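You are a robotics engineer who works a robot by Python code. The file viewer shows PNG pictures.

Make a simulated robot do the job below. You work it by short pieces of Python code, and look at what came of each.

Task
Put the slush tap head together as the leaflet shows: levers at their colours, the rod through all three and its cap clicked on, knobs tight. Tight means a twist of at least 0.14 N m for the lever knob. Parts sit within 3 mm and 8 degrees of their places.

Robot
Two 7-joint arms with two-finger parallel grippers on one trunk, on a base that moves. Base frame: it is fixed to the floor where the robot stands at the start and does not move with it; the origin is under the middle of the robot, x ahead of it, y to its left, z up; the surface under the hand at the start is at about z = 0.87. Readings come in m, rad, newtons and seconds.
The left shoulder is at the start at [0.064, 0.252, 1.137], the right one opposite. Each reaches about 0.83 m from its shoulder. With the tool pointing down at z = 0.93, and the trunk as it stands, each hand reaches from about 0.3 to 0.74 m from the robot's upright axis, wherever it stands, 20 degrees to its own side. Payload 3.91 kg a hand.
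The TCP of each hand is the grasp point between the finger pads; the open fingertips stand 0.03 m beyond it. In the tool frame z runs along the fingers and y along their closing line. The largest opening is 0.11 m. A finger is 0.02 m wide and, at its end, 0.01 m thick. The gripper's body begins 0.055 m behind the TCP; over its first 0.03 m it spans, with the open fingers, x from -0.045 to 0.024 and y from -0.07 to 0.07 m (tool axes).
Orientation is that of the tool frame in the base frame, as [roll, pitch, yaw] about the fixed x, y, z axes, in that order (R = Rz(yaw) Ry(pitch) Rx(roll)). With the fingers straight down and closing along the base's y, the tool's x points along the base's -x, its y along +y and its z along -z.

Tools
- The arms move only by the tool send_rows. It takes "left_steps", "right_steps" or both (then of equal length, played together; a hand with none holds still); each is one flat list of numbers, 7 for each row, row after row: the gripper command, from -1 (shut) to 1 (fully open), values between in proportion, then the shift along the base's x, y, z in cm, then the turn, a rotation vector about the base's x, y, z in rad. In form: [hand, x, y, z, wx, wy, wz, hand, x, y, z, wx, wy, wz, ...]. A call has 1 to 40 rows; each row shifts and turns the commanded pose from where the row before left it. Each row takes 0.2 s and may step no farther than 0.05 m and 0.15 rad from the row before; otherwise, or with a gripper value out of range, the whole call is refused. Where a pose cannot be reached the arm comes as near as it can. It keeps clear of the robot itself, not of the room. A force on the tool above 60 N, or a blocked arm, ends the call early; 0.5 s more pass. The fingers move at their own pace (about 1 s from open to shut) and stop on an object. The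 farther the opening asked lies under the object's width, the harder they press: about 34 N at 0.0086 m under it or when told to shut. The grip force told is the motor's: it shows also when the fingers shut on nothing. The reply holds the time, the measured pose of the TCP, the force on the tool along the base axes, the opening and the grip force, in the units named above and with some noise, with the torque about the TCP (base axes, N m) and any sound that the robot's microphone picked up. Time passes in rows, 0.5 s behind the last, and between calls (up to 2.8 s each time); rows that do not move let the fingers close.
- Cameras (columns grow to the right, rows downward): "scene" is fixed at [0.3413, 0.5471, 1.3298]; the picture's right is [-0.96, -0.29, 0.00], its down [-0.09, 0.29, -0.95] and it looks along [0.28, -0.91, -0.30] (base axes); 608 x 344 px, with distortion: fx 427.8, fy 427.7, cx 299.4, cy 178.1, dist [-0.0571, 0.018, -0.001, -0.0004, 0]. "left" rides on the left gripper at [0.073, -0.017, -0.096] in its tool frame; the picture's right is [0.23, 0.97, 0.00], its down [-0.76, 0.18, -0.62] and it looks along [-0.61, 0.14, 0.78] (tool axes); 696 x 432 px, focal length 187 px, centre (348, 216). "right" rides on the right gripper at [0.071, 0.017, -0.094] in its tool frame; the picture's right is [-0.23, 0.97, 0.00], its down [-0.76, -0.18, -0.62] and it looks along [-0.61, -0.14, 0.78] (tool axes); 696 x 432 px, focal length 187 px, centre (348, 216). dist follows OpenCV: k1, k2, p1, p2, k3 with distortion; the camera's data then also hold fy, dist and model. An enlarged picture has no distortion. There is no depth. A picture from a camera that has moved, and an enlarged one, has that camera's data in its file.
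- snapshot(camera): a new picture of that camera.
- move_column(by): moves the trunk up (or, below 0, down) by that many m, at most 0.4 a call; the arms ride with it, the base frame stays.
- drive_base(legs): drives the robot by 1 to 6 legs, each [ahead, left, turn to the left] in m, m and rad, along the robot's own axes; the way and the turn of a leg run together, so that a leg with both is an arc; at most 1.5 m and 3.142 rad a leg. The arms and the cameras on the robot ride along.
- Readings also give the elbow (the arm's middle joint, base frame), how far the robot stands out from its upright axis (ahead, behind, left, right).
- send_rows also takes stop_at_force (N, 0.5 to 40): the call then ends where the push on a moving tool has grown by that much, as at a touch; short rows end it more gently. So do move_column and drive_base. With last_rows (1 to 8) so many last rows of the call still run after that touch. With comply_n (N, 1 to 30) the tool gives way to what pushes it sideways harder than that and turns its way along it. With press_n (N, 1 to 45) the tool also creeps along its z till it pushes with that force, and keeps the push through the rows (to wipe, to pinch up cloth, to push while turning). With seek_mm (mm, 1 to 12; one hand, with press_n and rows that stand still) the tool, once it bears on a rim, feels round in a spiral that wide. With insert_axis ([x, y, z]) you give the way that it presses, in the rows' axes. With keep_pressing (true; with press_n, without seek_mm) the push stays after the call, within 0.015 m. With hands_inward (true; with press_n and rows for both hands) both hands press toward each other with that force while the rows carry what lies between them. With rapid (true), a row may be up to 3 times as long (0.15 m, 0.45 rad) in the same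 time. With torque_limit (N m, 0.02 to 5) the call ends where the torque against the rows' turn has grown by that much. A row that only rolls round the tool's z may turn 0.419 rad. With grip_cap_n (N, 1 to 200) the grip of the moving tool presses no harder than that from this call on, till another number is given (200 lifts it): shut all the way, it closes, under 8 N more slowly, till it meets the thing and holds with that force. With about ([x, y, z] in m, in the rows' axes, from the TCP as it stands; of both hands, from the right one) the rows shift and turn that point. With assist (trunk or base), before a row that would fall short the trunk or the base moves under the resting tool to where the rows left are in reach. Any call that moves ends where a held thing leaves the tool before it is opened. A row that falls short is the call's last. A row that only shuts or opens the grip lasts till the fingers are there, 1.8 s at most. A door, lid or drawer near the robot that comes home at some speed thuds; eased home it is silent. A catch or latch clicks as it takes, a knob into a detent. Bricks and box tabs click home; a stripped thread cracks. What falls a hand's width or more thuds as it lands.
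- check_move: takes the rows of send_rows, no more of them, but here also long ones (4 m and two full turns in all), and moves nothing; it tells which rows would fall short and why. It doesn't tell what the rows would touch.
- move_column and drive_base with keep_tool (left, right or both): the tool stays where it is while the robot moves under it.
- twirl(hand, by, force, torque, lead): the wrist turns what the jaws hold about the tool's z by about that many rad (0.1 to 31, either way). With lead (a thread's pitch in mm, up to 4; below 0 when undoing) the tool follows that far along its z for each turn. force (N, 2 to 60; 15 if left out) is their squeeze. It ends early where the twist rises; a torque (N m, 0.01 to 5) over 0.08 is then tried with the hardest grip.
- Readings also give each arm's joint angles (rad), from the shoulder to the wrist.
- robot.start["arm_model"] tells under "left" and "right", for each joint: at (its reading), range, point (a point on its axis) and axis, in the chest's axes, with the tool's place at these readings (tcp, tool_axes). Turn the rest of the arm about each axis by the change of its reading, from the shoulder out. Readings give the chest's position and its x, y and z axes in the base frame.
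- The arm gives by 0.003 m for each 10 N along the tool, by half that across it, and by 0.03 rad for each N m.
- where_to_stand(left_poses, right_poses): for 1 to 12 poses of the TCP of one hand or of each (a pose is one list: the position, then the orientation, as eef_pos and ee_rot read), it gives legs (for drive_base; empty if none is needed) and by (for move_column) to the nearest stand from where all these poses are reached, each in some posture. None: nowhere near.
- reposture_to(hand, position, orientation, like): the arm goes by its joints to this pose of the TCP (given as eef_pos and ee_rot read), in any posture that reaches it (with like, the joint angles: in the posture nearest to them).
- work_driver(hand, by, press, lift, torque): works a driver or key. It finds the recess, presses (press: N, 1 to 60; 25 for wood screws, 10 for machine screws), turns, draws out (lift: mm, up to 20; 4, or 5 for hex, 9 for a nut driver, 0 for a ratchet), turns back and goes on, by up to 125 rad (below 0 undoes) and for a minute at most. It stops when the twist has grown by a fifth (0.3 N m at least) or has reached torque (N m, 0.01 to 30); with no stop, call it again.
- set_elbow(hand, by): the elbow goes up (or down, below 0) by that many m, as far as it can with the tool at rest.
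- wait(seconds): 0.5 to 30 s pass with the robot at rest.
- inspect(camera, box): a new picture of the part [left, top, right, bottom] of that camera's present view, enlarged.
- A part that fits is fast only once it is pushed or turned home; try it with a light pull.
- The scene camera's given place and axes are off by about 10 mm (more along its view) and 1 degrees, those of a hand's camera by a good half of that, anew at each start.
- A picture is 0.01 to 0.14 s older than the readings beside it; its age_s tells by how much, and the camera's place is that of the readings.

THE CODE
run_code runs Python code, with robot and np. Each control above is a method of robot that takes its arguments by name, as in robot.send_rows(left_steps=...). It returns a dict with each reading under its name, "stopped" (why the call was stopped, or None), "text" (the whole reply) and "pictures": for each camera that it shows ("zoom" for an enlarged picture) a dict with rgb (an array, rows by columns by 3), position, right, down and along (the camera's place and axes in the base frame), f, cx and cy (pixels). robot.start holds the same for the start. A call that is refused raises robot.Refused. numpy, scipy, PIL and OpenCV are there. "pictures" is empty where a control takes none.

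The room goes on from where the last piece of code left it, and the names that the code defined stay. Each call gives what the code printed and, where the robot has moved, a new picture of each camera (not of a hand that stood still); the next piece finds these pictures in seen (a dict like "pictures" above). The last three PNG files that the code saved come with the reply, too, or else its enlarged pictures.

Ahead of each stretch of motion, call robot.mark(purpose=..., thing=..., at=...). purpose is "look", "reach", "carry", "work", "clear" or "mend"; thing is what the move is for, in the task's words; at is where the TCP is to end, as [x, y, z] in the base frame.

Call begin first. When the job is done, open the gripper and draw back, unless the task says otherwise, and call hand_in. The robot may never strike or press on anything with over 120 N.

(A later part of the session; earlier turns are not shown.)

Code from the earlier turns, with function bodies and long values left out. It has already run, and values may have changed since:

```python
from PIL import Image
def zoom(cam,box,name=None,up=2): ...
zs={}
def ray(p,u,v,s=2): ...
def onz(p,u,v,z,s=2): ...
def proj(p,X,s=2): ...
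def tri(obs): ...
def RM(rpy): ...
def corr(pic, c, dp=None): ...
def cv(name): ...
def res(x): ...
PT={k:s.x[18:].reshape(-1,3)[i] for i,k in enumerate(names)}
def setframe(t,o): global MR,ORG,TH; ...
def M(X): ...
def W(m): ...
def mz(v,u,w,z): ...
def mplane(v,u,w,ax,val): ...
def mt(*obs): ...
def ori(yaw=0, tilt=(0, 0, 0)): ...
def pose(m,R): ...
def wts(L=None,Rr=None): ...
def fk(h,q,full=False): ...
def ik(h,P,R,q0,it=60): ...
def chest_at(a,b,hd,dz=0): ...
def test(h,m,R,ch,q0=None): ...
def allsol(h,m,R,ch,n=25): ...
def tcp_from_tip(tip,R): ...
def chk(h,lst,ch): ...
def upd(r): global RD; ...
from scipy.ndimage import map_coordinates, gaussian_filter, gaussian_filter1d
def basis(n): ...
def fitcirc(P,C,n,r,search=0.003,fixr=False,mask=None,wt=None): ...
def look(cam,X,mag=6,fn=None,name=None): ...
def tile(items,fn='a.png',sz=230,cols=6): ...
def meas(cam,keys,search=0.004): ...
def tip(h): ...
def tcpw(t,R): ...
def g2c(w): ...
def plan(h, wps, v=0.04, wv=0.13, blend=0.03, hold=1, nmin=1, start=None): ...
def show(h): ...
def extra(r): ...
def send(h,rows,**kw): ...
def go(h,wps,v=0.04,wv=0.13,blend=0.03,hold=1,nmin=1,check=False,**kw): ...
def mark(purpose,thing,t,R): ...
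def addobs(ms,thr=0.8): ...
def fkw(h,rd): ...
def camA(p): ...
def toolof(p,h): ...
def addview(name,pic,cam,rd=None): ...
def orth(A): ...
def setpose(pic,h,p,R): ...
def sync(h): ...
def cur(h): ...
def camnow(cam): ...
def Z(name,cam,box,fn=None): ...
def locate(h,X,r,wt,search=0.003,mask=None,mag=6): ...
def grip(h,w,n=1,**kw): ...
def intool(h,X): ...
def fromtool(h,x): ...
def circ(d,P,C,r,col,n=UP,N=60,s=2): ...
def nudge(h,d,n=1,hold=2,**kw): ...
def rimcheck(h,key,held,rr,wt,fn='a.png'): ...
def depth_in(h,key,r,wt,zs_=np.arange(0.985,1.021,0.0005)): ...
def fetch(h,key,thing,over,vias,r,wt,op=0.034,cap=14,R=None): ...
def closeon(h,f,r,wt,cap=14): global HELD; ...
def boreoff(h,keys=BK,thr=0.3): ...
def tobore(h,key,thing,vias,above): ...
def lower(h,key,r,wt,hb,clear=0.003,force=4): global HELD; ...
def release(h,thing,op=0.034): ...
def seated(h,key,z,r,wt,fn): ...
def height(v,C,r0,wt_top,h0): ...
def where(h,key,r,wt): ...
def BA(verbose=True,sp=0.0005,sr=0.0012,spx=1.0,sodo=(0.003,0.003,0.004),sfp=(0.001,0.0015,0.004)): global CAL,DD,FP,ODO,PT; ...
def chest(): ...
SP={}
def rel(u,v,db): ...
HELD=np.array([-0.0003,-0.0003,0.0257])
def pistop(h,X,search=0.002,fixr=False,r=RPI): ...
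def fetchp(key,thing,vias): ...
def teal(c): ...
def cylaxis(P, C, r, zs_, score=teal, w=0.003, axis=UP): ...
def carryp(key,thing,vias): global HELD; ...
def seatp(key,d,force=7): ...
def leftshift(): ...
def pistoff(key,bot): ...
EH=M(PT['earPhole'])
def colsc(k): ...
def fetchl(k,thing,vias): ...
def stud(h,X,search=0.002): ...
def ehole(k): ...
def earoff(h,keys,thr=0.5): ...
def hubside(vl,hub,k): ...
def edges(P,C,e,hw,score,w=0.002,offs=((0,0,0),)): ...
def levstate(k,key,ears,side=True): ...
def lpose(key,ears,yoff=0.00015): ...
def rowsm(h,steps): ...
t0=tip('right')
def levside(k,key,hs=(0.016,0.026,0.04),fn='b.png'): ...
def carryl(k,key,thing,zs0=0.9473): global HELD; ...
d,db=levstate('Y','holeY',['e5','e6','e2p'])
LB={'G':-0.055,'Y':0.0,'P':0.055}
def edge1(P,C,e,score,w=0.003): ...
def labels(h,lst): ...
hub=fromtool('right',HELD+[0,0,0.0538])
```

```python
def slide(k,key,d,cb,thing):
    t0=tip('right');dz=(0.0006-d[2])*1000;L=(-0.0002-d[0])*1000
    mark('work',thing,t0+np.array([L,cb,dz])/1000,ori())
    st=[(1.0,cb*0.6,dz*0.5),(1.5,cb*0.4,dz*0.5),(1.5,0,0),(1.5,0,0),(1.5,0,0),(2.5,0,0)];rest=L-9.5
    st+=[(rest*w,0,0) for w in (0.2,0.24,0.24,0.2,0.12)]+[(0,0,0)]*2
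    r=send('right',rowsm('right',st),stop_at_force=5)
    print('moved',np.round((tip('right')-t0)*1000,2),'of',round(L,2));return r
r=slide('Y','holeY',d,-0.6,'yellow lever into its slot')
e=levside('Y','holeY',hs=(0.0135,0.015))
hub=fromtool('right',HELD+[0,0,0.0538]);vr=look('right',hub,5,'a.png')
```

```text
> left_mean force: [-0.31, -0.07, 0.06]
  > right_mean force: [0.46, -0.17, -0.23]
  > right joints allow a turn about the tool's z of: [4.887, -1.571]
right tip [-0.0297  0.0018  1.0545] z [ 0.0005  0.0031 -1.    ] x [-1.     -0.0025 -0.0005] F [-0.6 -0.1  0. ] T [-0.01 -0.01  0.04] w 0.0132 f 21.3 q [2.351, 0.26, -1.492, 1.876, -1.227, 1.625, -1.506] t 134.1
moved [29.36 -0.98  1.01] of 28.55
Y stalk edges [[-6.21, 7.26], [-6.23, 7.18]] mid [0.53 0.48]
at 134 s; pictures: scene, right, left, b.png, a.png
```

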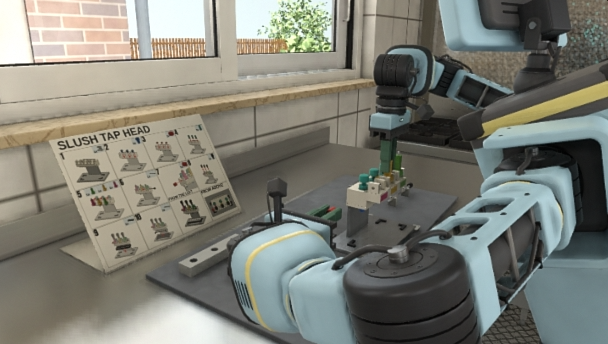

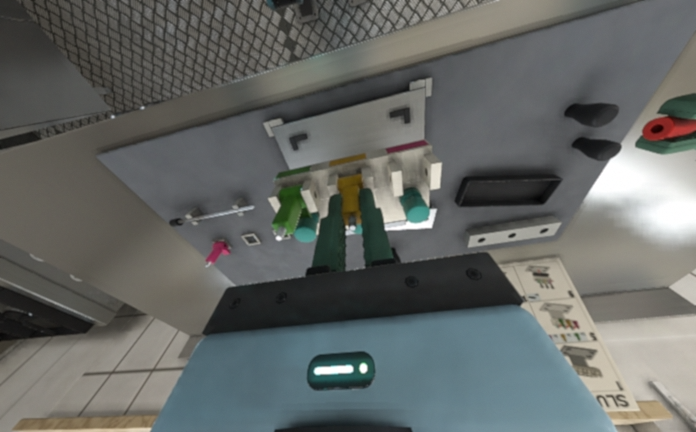

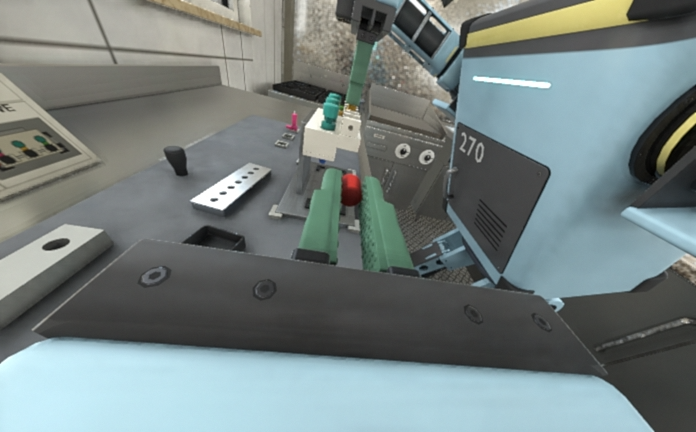

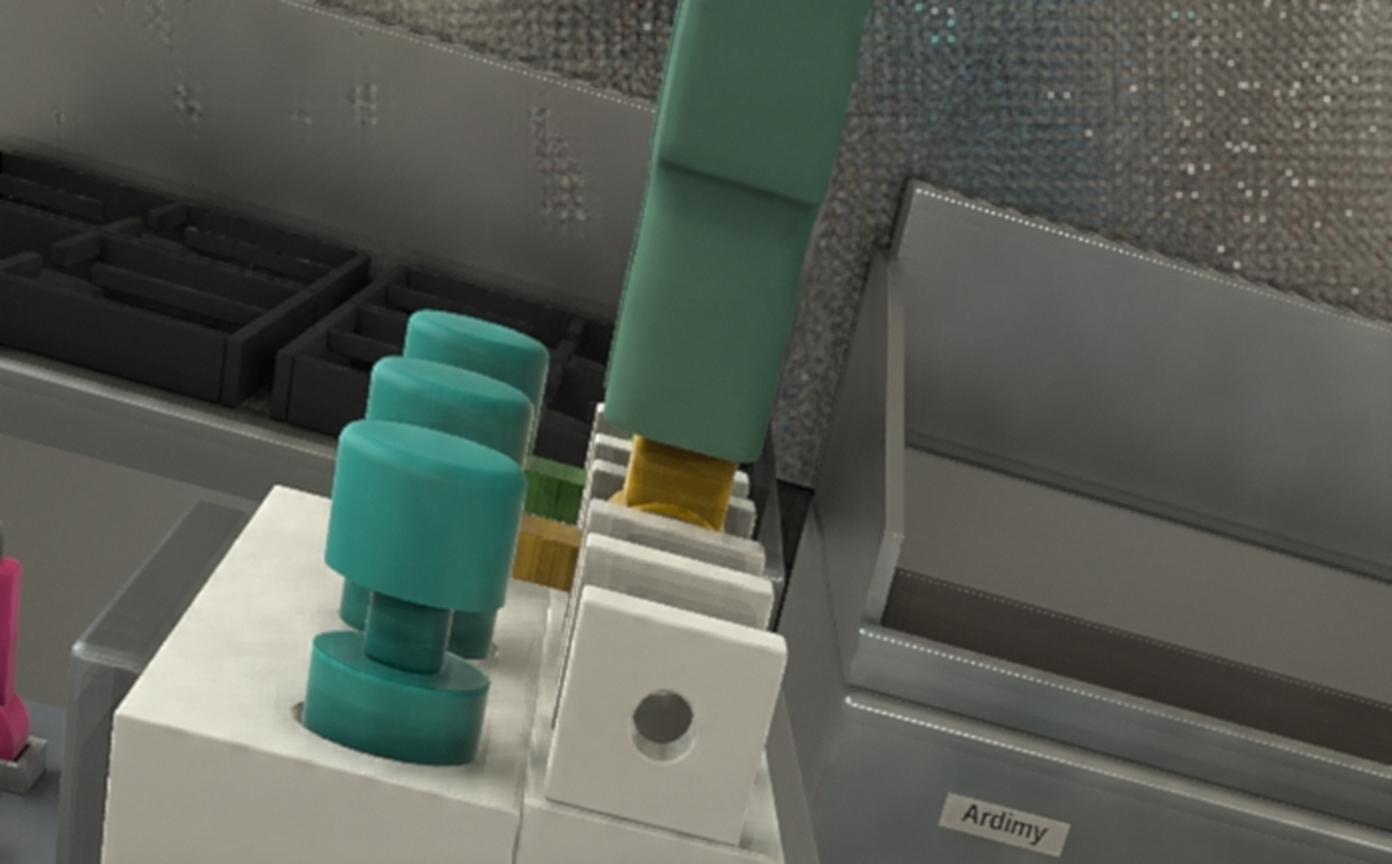

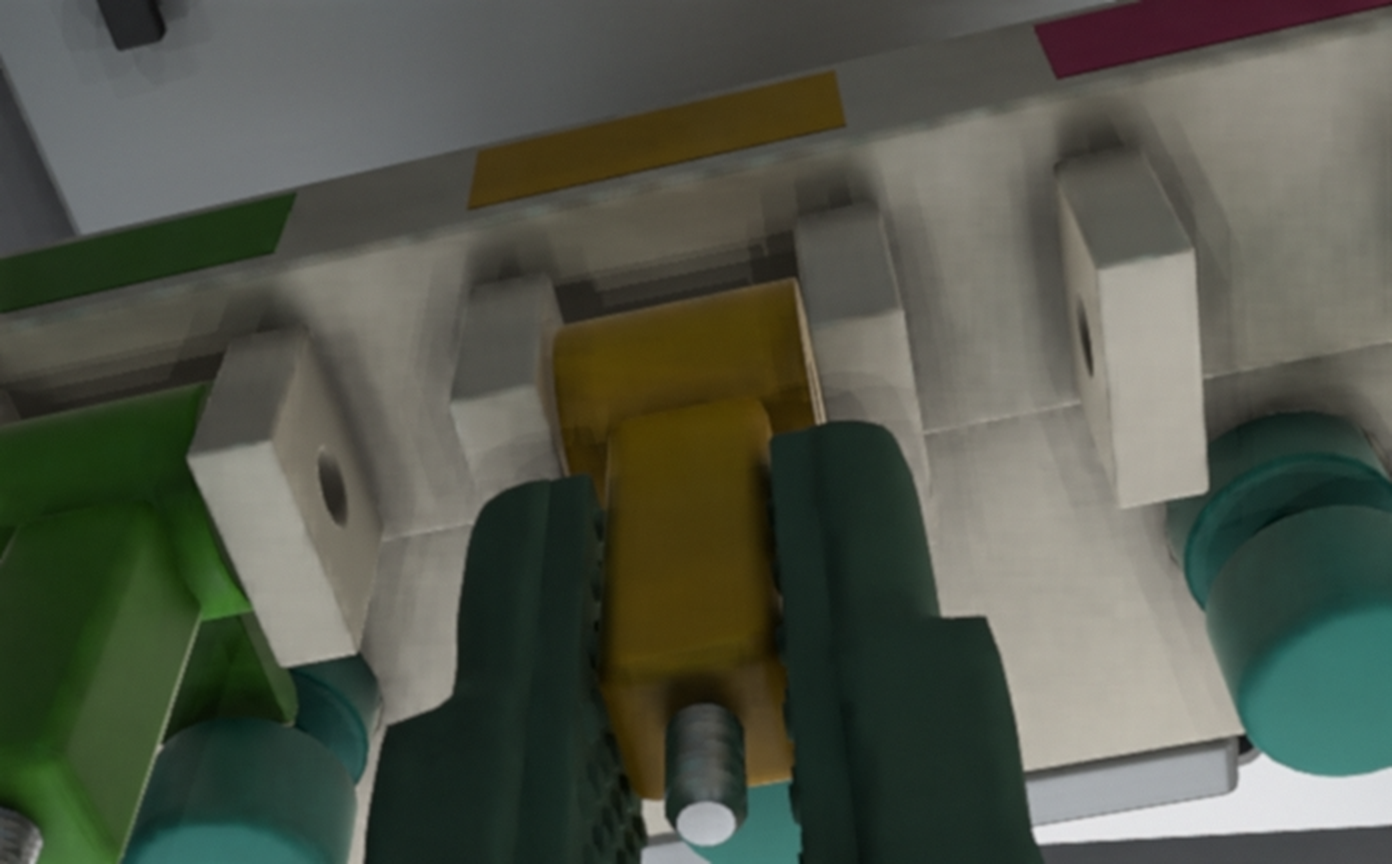

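```python
r=nudge('right',(-0.0001,0,-0.0009),hold=1)
release('right','yellow lever',0.028)
t0=tip('right')
v=fetchl('P','pink lever',[(t0+[0,0,0.03],None,0.028),(t0+[0.002,0,0.062],None,0.028),((0.03,-0.03,1.115),None,0.028),((0.11,-0.27,1.06),None,0.03)])
e=levside('Y','holeY')
```

```text
> right joints allow a turn about the tool's z of: [4.887, -1.571]
right tip [-0.0295  0.0022  1.0533] z [ 0.0005  0.003  -1.    ] x [-1.     -0.0023 -0.0005] F [ 0.2 -0.4  2.1] T [0.02 0.02 0.02] w 0.0132 f 21.5 q [2.349, 0.26, -1.492, 1.878, -1.229, 1.623, -1.506] t 134.6
  > left_mean force: [-0.14, 0.08, 0.07]
  > right_mean force: [-0.28, -0.2, 0.31]
  > right joints allow a turn about the tool's z of: [4.887, -1.571]
right tip [-0.0295  0.0022  1.0532] z [ 0.0005  0.003  -1.    ] x [-1.     -0.0023 -0.0005] F [-0.5  0.2  0.2] T [-0.03  0.04 -0.03] w 0.0284 f 0.1 q [2.349, 0.26, -1.492, 1.878, -1.229, 1.623, -1.506] t 135.2
  > right joints allow a turn about the tool's z of: [5.411, -0.524]
right tip [ 0.1306 -0.3392  0.9127] z [ 0.0014  0.0035 -1.    ] x [-1.      0.0049 -0.0014] F [-0.4 -0.4  0.5] T [-0.01 -0.01 -0.02] w 0.0288 f 0.1 q [2.061, 0.955, -1.621, 1.611, -1.555, 1.536, -2.482] t 138.9
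Y stalk edges [[-6.28, 7.28], [-6.75, 7.71], [-6.43, 7.63]] mid [0.5  0.48 0.6 ]
at 139 s; pictures: scene, right, a.png, b.png
```

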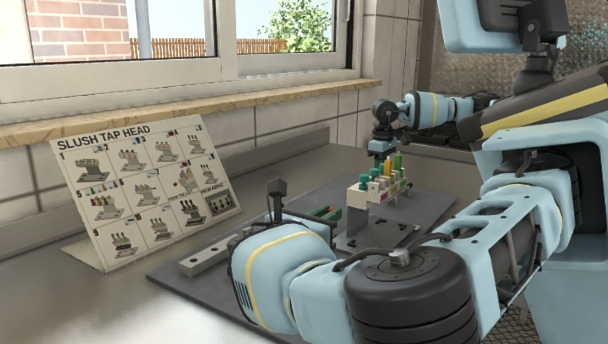

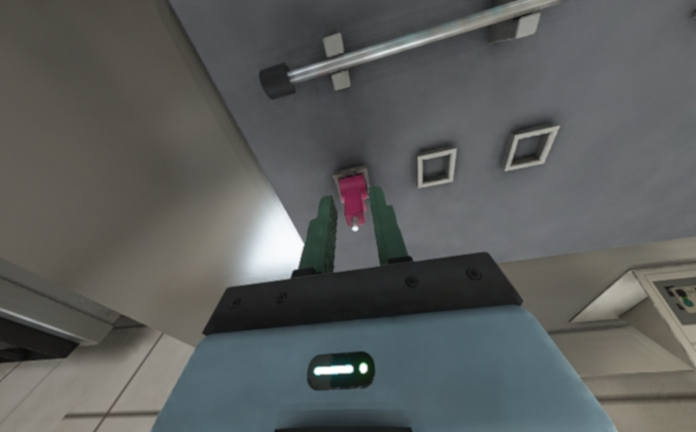

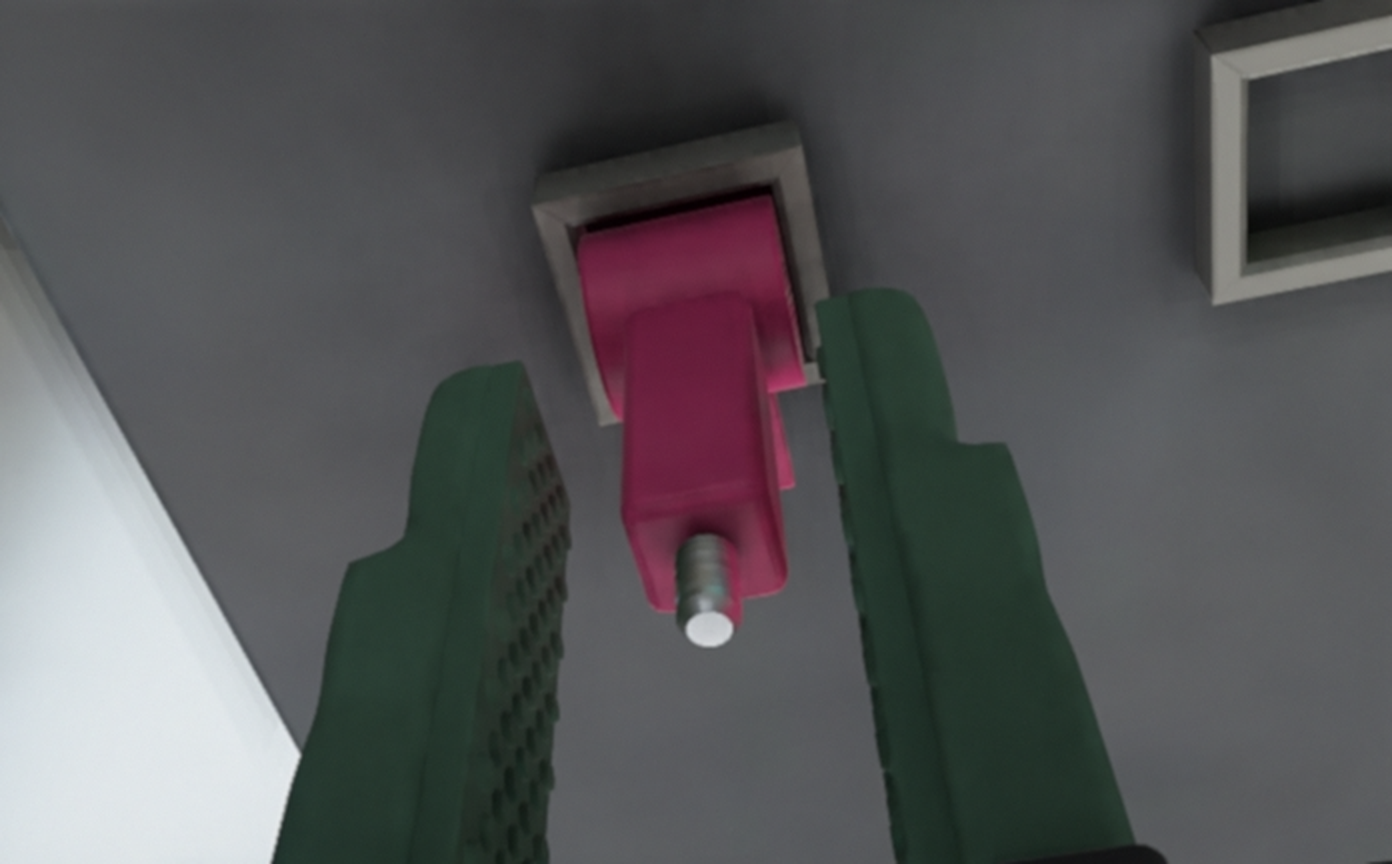

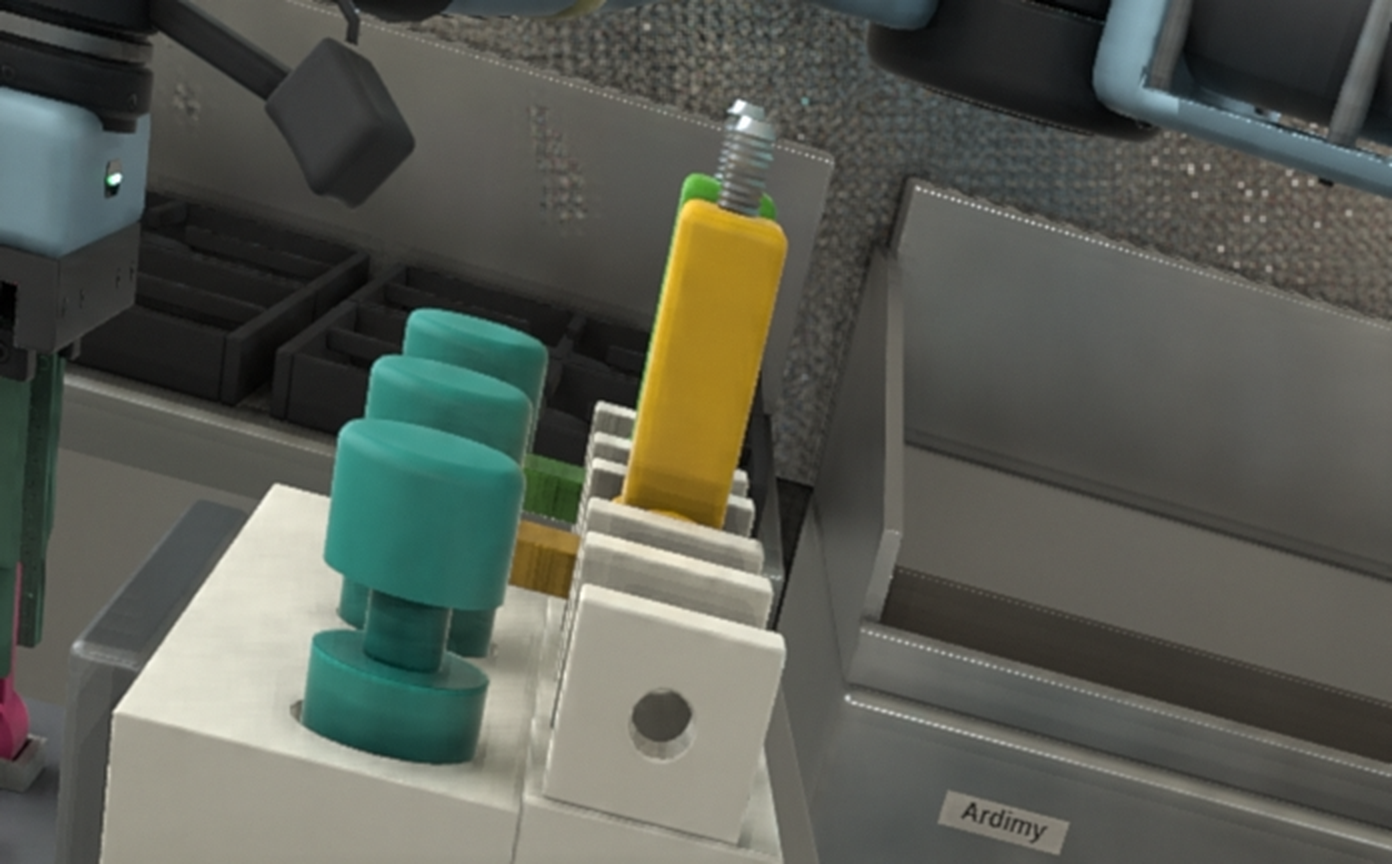

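```python
Z('rodC','right',[245,25,361,105],'c.png')
carryl('P','holeP','pink lever to the pink slot')
def levstate2(k,key,labs):
    hub=fromtool('right',HELD+[0,0,0.0538])
    vl=look('left',hub+[0,0,0.008],6,'b.png');d,fh=hubside(vl,hub,k)
    lo=labels('right',labs);bs=np.array([LB[a]+sg*0.018 for a,sg in labs]);pf=np.polyfit(bs,lo,1);sh=np.polyval(pf,LB[k]+0.011)
    vr=look('right',hub,5,'a.png');e=edges(cv(vr),hub,MR[:,1],0.011,colsc(k),offs=[(-0.0100,0,0.0046),(-0.0105,0,0.0033),(-0.0095,0,0.0055)])
    db=np.median(e.mean(1))+M(hub)[1]-M(PT[key])[1]-sh;print('  edges',np.round(e*1000,2).tolist(),'label shift %.2f'%(sh*1000),'b offset %.2f'%(db*1000))
    return d,db
d,db=levstate2('P','holeP',[('G',1),('Y',-1),('Y',1),('P',1)])
```

```text
> left_mean force: [-0.18, -0.1, 0.01]
  > right_mean force: [0.36, 0.94, 0.01]
  > right joints allow a turn about the tool's z of: [5.411, -0.524]
right tip [ 0.1305 -0.3387  0.9126] z [-0.0021  0.0075 -1.    ] x [-1.      0.0033  0.0021] F [-0.   1.9 -0.1] T [ 0.13  0.03 -0.01] w 0.0133 f 21.8 q [2.059, 0.953, -1.62, 1.606, -1.552, 1.538, -2.487] t 140.2
  stud [ 0.131  -0.3394  0.9473] r 2.04 inl 1.00
HELD [-0.0004 -0.0005 -0.0047]
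  > right joints allow a turn about the tool's z of: [4.712, -1.571]
right tip [-0.0593  0.056   1.0541] z [-0.0001 -0.0067 -1.    ] x [-1.     -0.001   0.0001] F [ 0.4  0.7 -0.7] T [ 0.   -0.01  0.03] w 0.0133 f 22.3 q [2.342, 0.086, -1.454, 1.812, -1.234, 1.637, -1.389] t 144.8
  hub - ear hole (mm): a -28.39 z 0.49 r 10.91 inl 0.42
  labels [('G', 1), ('Y', -1), ('Y', 1), ('P', 1)] [-1.43 -0.98 -0.88 -0.45]
  edges [[-10.65, 11.68], [-10.66, 11.54], [-10.56, 11.72]] label shift -0.49 b offset -0.24
at 145 s; pictures: scene, right, c.png, b.png, a.png
```

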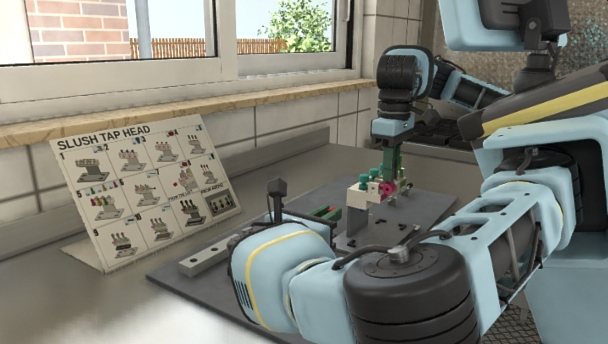

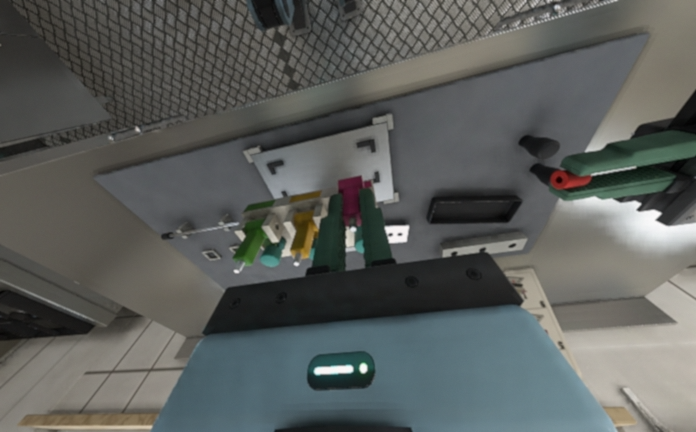

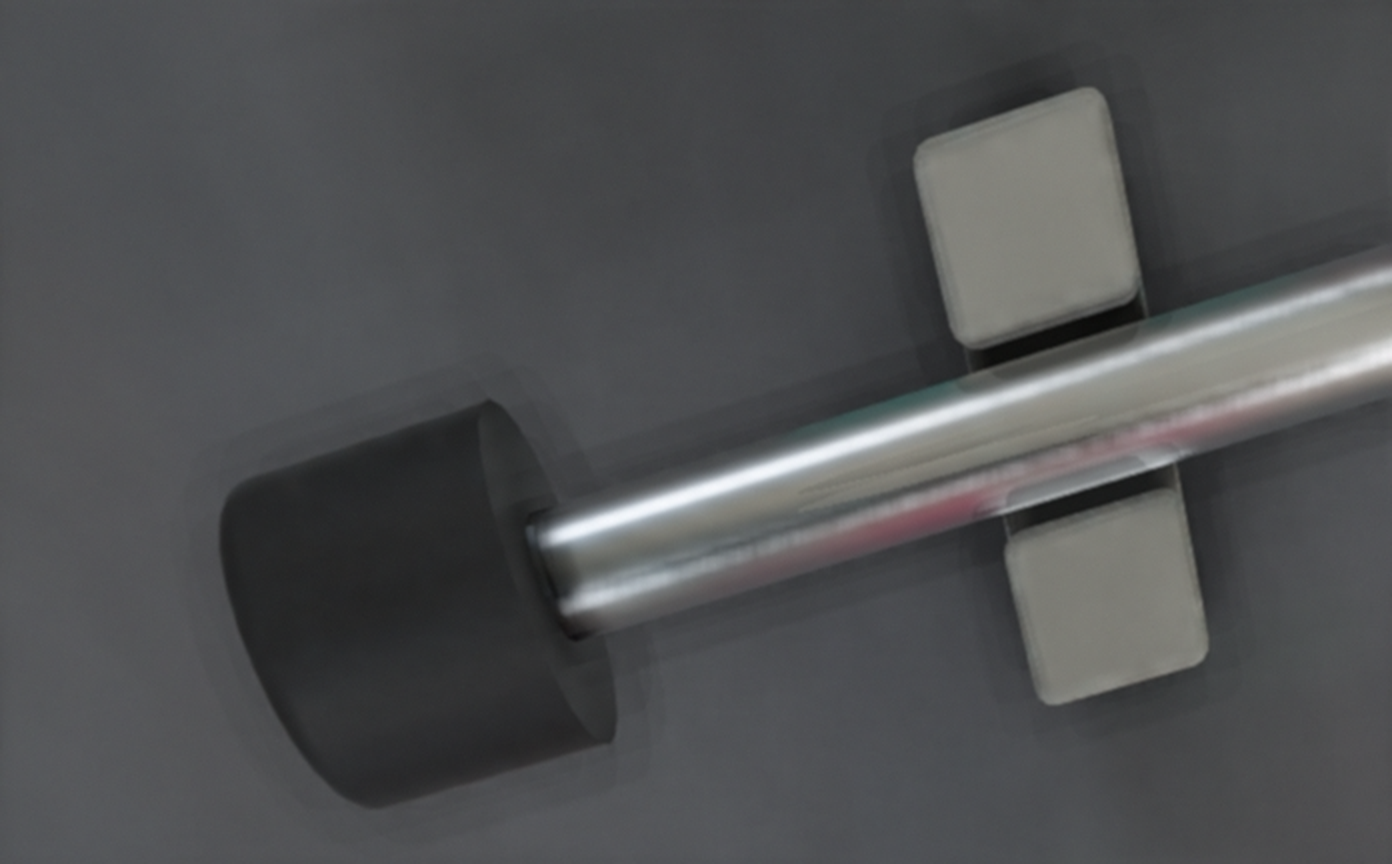

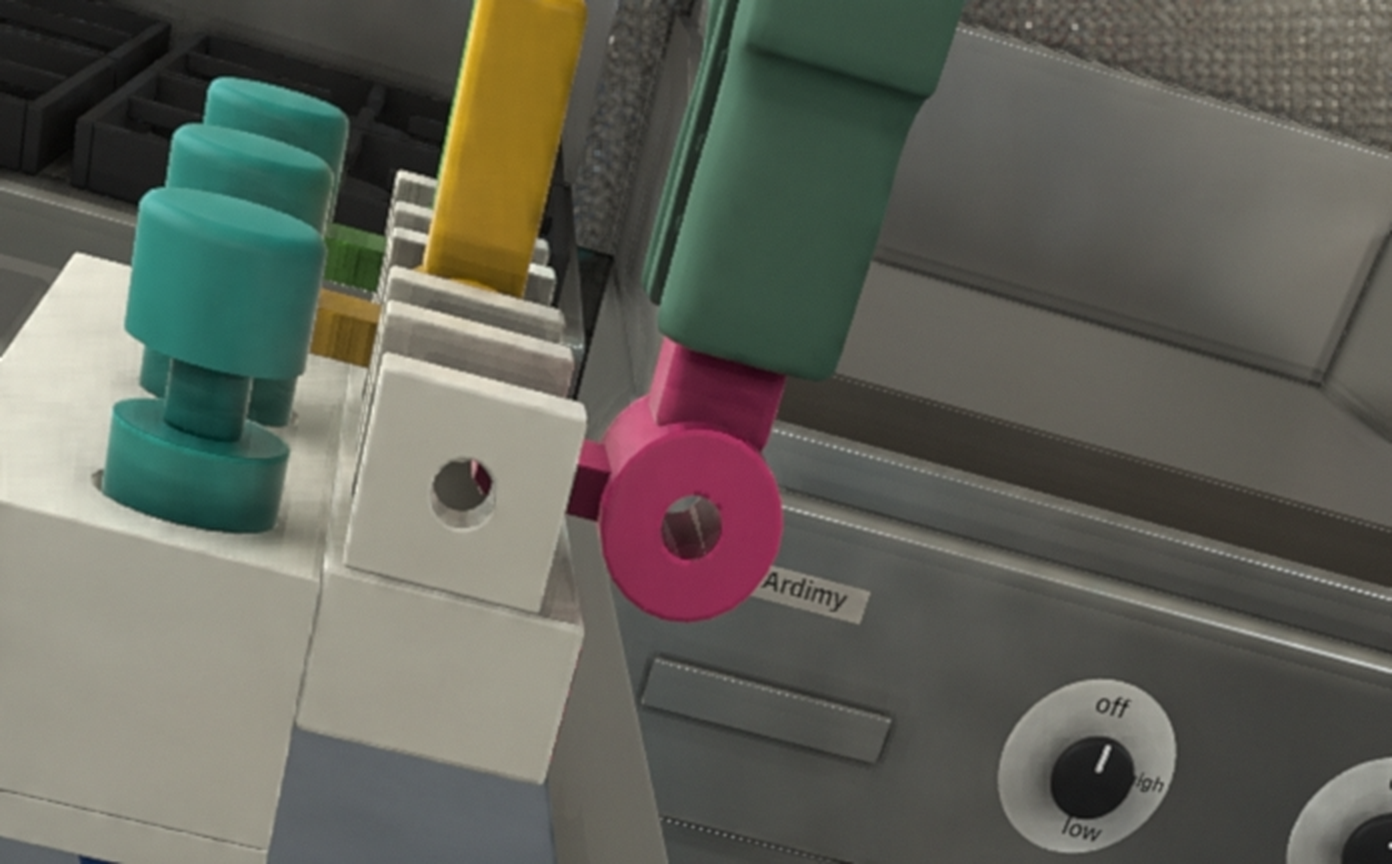

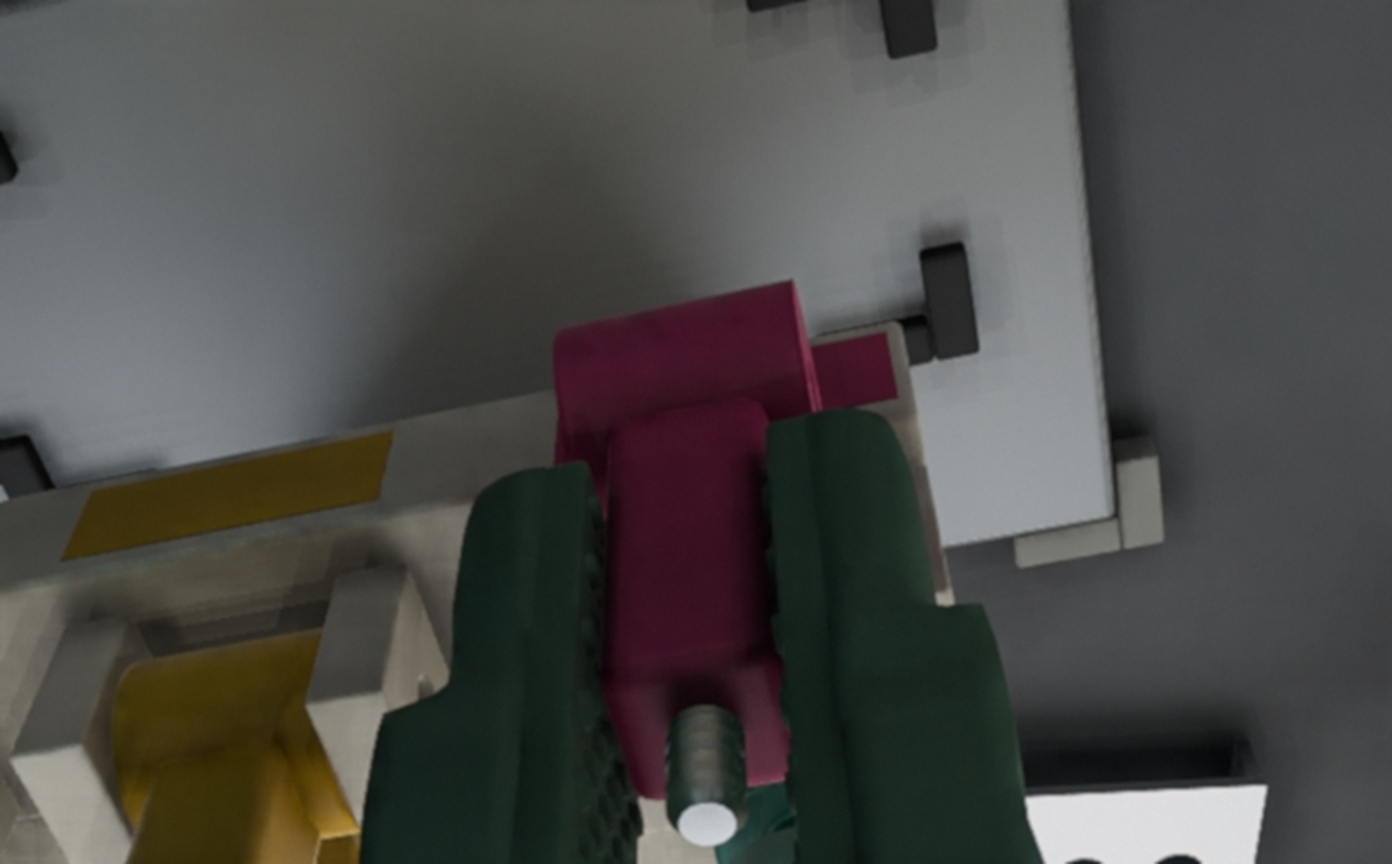

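```python
r=slide('P','holeP',d+np.array([0.0003,0,0.0002]),0.1,'pink lever into its slot')
e=levside('P','holeP',hs=(0.0135,0.015))
hub=fromtool('right',HELD+[0,0,0.0538]);vr=look('right',hub,5,'a.png')
```

```text
> left_mean force: [0.12, 0.02, 0.05]
  > right_mean force: [-0.13, -0.56, 0.12]
  > right joints allow a turn about the tool's z of: [4.887, -1.571]
right tip [-0.0327  0.0566  1.0537] z [ 0.0007 -0.0058 -1.    ] x [-1.     -0.0017 -0.0007] F [ 0.5  0.2 -0.3] T [-0.    0.01 -0.01] w 0.0133 f 21.8 q [2.327, 0.087, -1.466, 1.73, -1.258, 1.655, -1.471] t 147.6
moved [26.68  0.67 -0.46] of 27.89
P stalk edges [[-7.46, 6.16], [-7.27, 6.37]] mid [-0.65 -0.45]
at 148 s; pictures: scene, right, left, b.png, a.png
```

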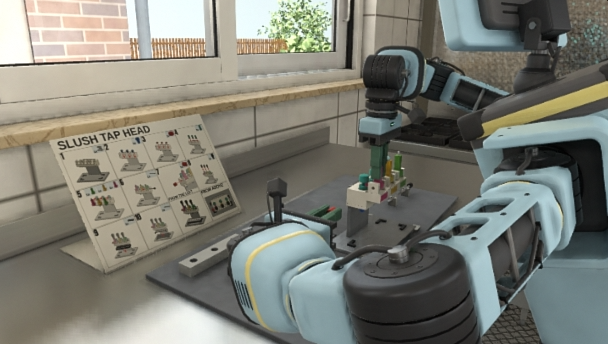

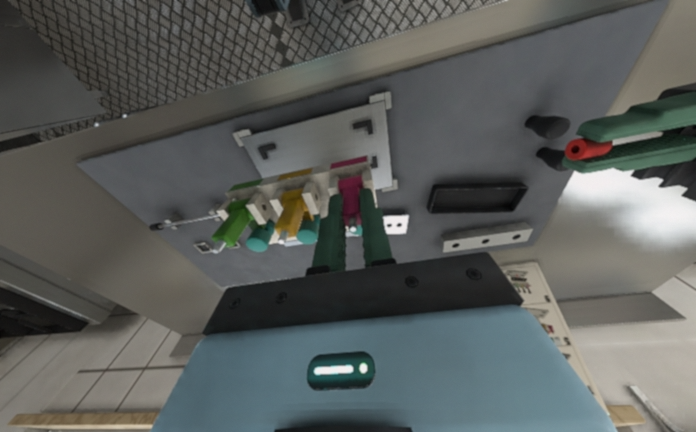

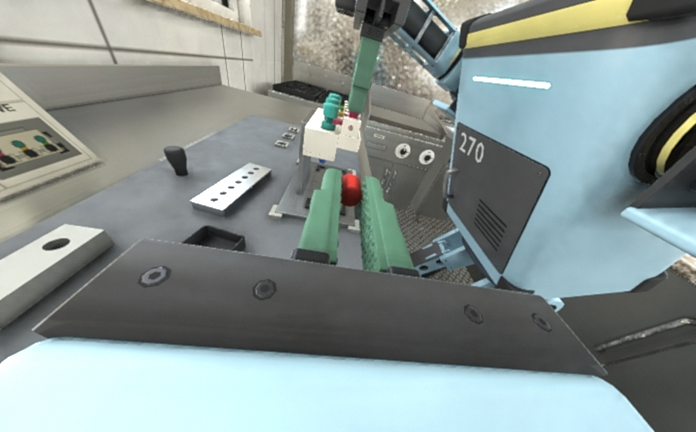

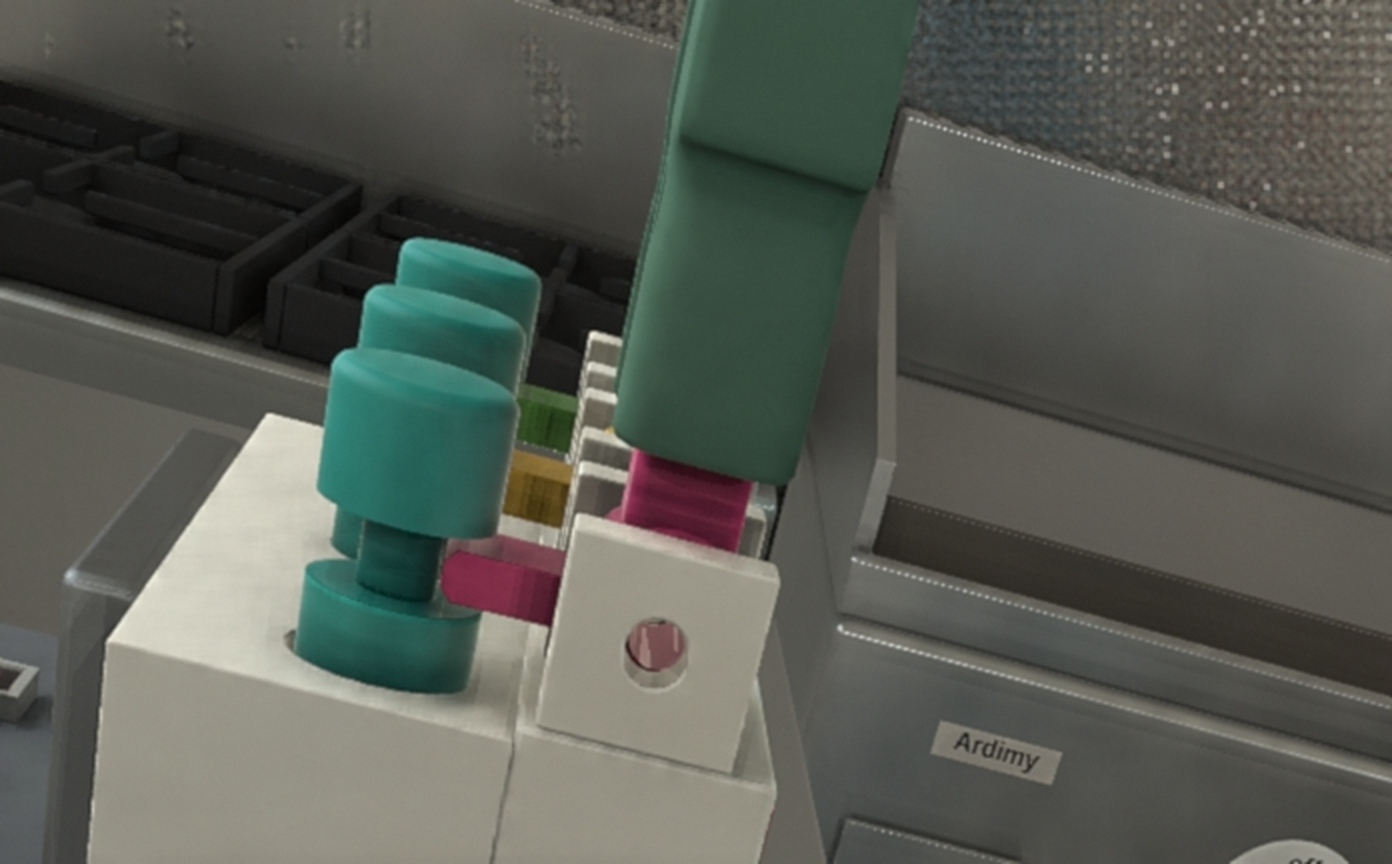

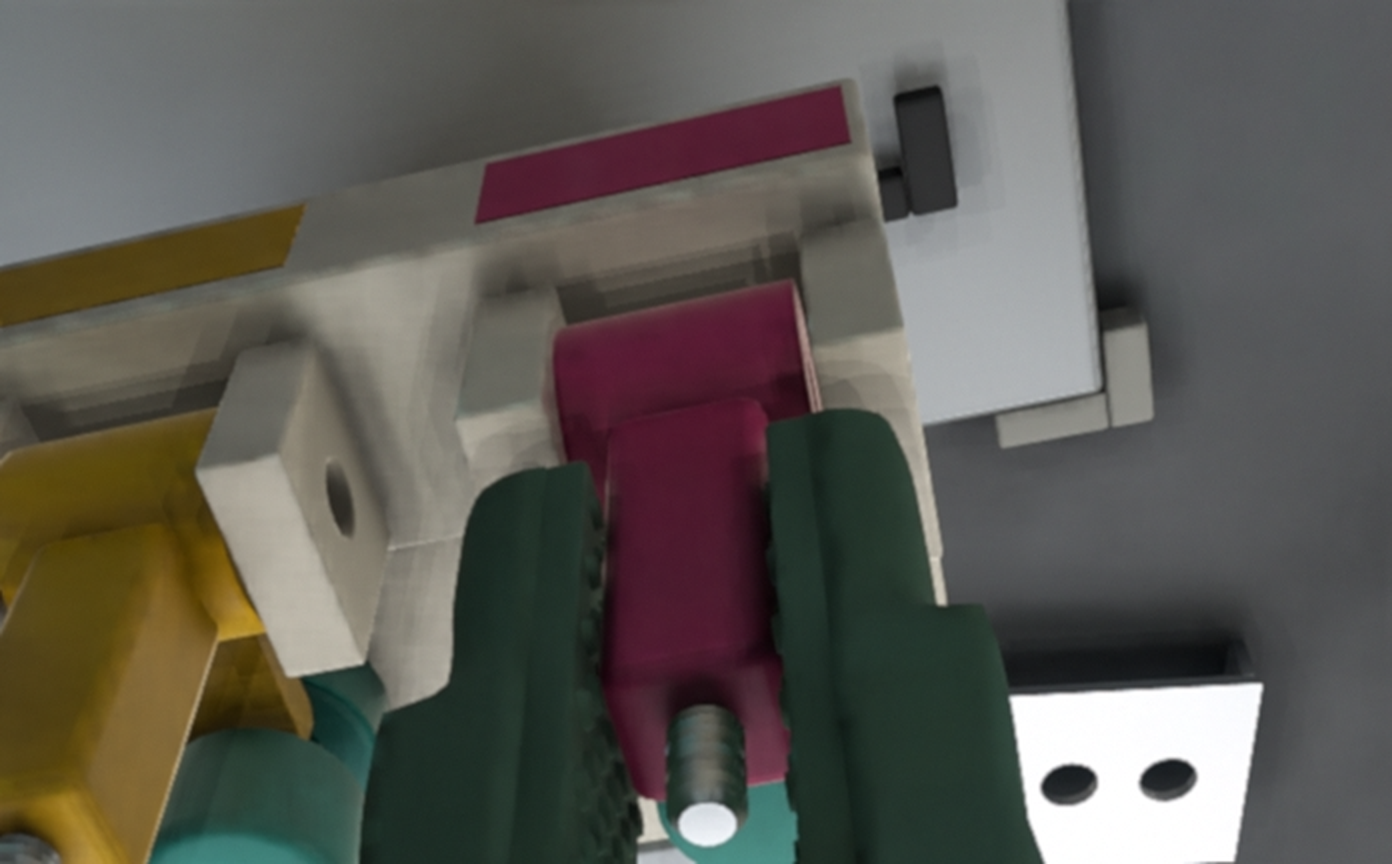

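```python
release('right','pink lever',0.028)
print('head front centre',mt(('rodA',428,541),('rodC',549,572),('rr1',171,520)))
z0=0.9043
print('front',mz('rodC',549,572,z0),mz('rodA',428,541,z0),'edges',mz('rodC',489,401,z0),mz('rodC',611,742,z0),'back',mz('rodC',232,488,z0),mz('rodC',378,807,z0))
print('shaft',mz('rodC',900,392,z0),mz('rodC',940,532,z0))
Image.fromarray(zs['rodB']['rgb']).resize((1392,864),Image.LANCZOS).save('a.png')
RROD=ori(-90,(57,0,0));print(MR.T@RROD)
HF=np.array([0.0395,-0.3588,z0]);TG=HF+[0,-0.0078,-0.0055]
t0=tip('right')
wp=[(t0+[0,0,0.03],ori(),0.028),(t0+[0,0,0.065],ori(),0.028),((0.01,-0.16,1.11),ori(-45),0.034),((0.035,-0.35,1.0),ori(-90,(35,0,0)),0.034),(TG+[0,-0.012,0.035],RROD,0.034),(TG+[0,-0.006,0.012],RROD,0.034)]
c=go('right',wp,blend=0.02,check=True)
```

```text
> left_mean force: [0.11, -0.11, -0.28]
  > right_mean force: [0.24, -0.14, -0.11]
  > right joints allow a turn about the tool's z of: [4.887, -1.571]
right tip [-0.0327  0.0566  1.0537] z [ 0.0007 -0.0058 -1.    ] x [-1.     -0.0017 -0.0007] F [ 0.9  0.3 -0.2] T [-0.04 -0.02 -0.02] w 0.0283 f 0.0 q [2.327, 0.087, -1.466, 1.731, -1.258, 1.655, -1.471] t 148.2
head front centre (array([ 0.0397, -0.3579,  0.905 ]), [0.1, 0.1, 0.0])
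front [ 0.0397 -0.358   0.9043] [ 0.0396 -0.3585  0.9043] edges [ 0.0321 -0.3581  0.9043] [ 0.048  -0.3579  0.9043] back [ 0.0323 -0.3734  0.9043] [ 0.0478 -0.3727  0.9043]
shaft [ 0.0369 -0.3365  0.9043] [ 0.0431 -0.3362  0.9043]
[[-0.      1.      0.    ]
 [ 0.5446 -0.      0.8387]
 [ 0.8387  0.     -0.5446]]
22 rows; every row is in reach
at 148 s; pictures: scene, right, a.png
```

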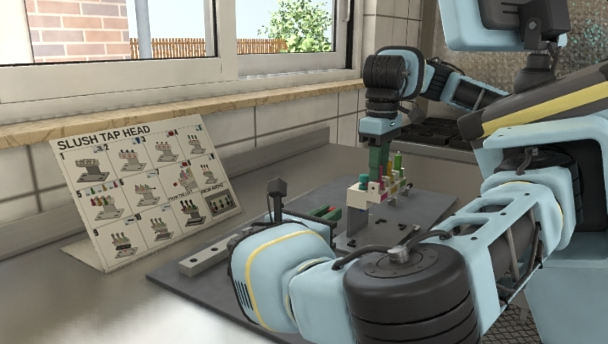

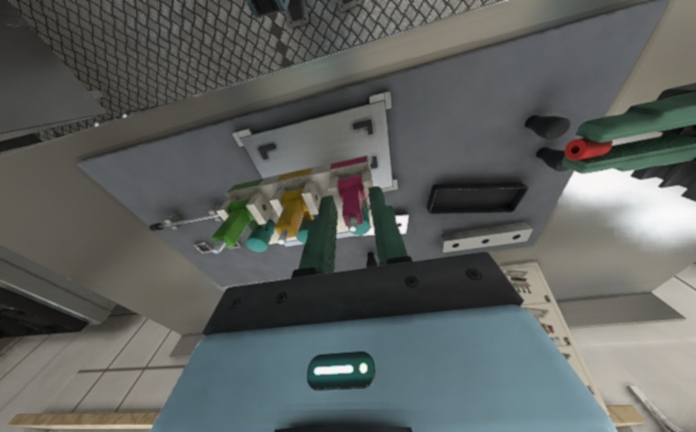

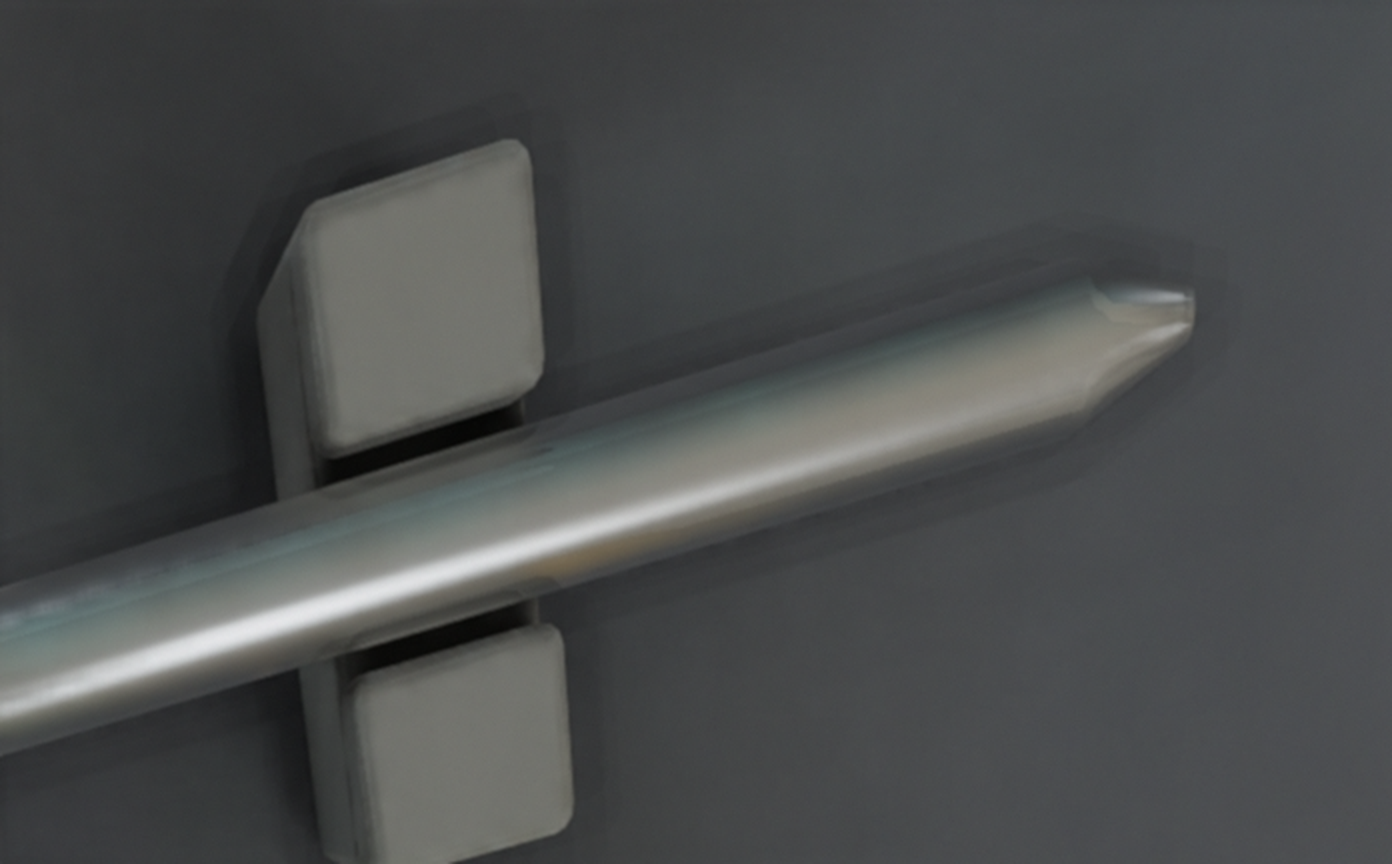

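```python
HF=np.array([0.0399,-0.3581,0.9045]);TG=HF+[0,-0.0078,-0.0055]
wp=[(t0+[0,0,0.03],ori(),0.028),(t0+[0,0,0.065],ori(),0.028),((0.01,-0.16,1.11),ori(-45),0.034),((0.035,-0.35,1.0),ori(-90,(35,0,0)),0.034),(TG+[0,-0.012,0.04],RROD,0.034),(TG,RROD,0.034)]
mark('reach','rod',TG,RROD)
go('right',wp,blend=0.015)
v1=look('right',W(HF),5,'a.png');v2=look('right',W([0.0402,-0.1949,0.9045]),6,'b.png')
print(proj(cv(v1),W(HF)),proj(cv(v2),W([0.0402,-0.1949,0.9045])))
e=levside('P','holeP',fn='c.png')
```

```text
> right joints allow a turn about the tool's z of: [4.887, -1.222]
right tip [ 0.0398 -0.3658  0.8983] z [-0.002   0.8383 -0.5451] x [0.0002 0.5451 0.8383] F [ 0.2 -0.  -0.7] T [-0.02  0.    0.  ] w 0.0335 f 0.1 q [1.765, 1.354, -1.621, 1.51, -0.562, 1.272, -1.754] t 152.8
[695.9306 432.3659] [695.5496 431.922 ]
P stalk edges [[-7.62, 6.42], [-7.82, 6.97], [-7.79, 7.69]] mid [-0.6  -0.43 -0.05]
at 153 s; pictures: scene, right, a.png, b.png, c.png
```

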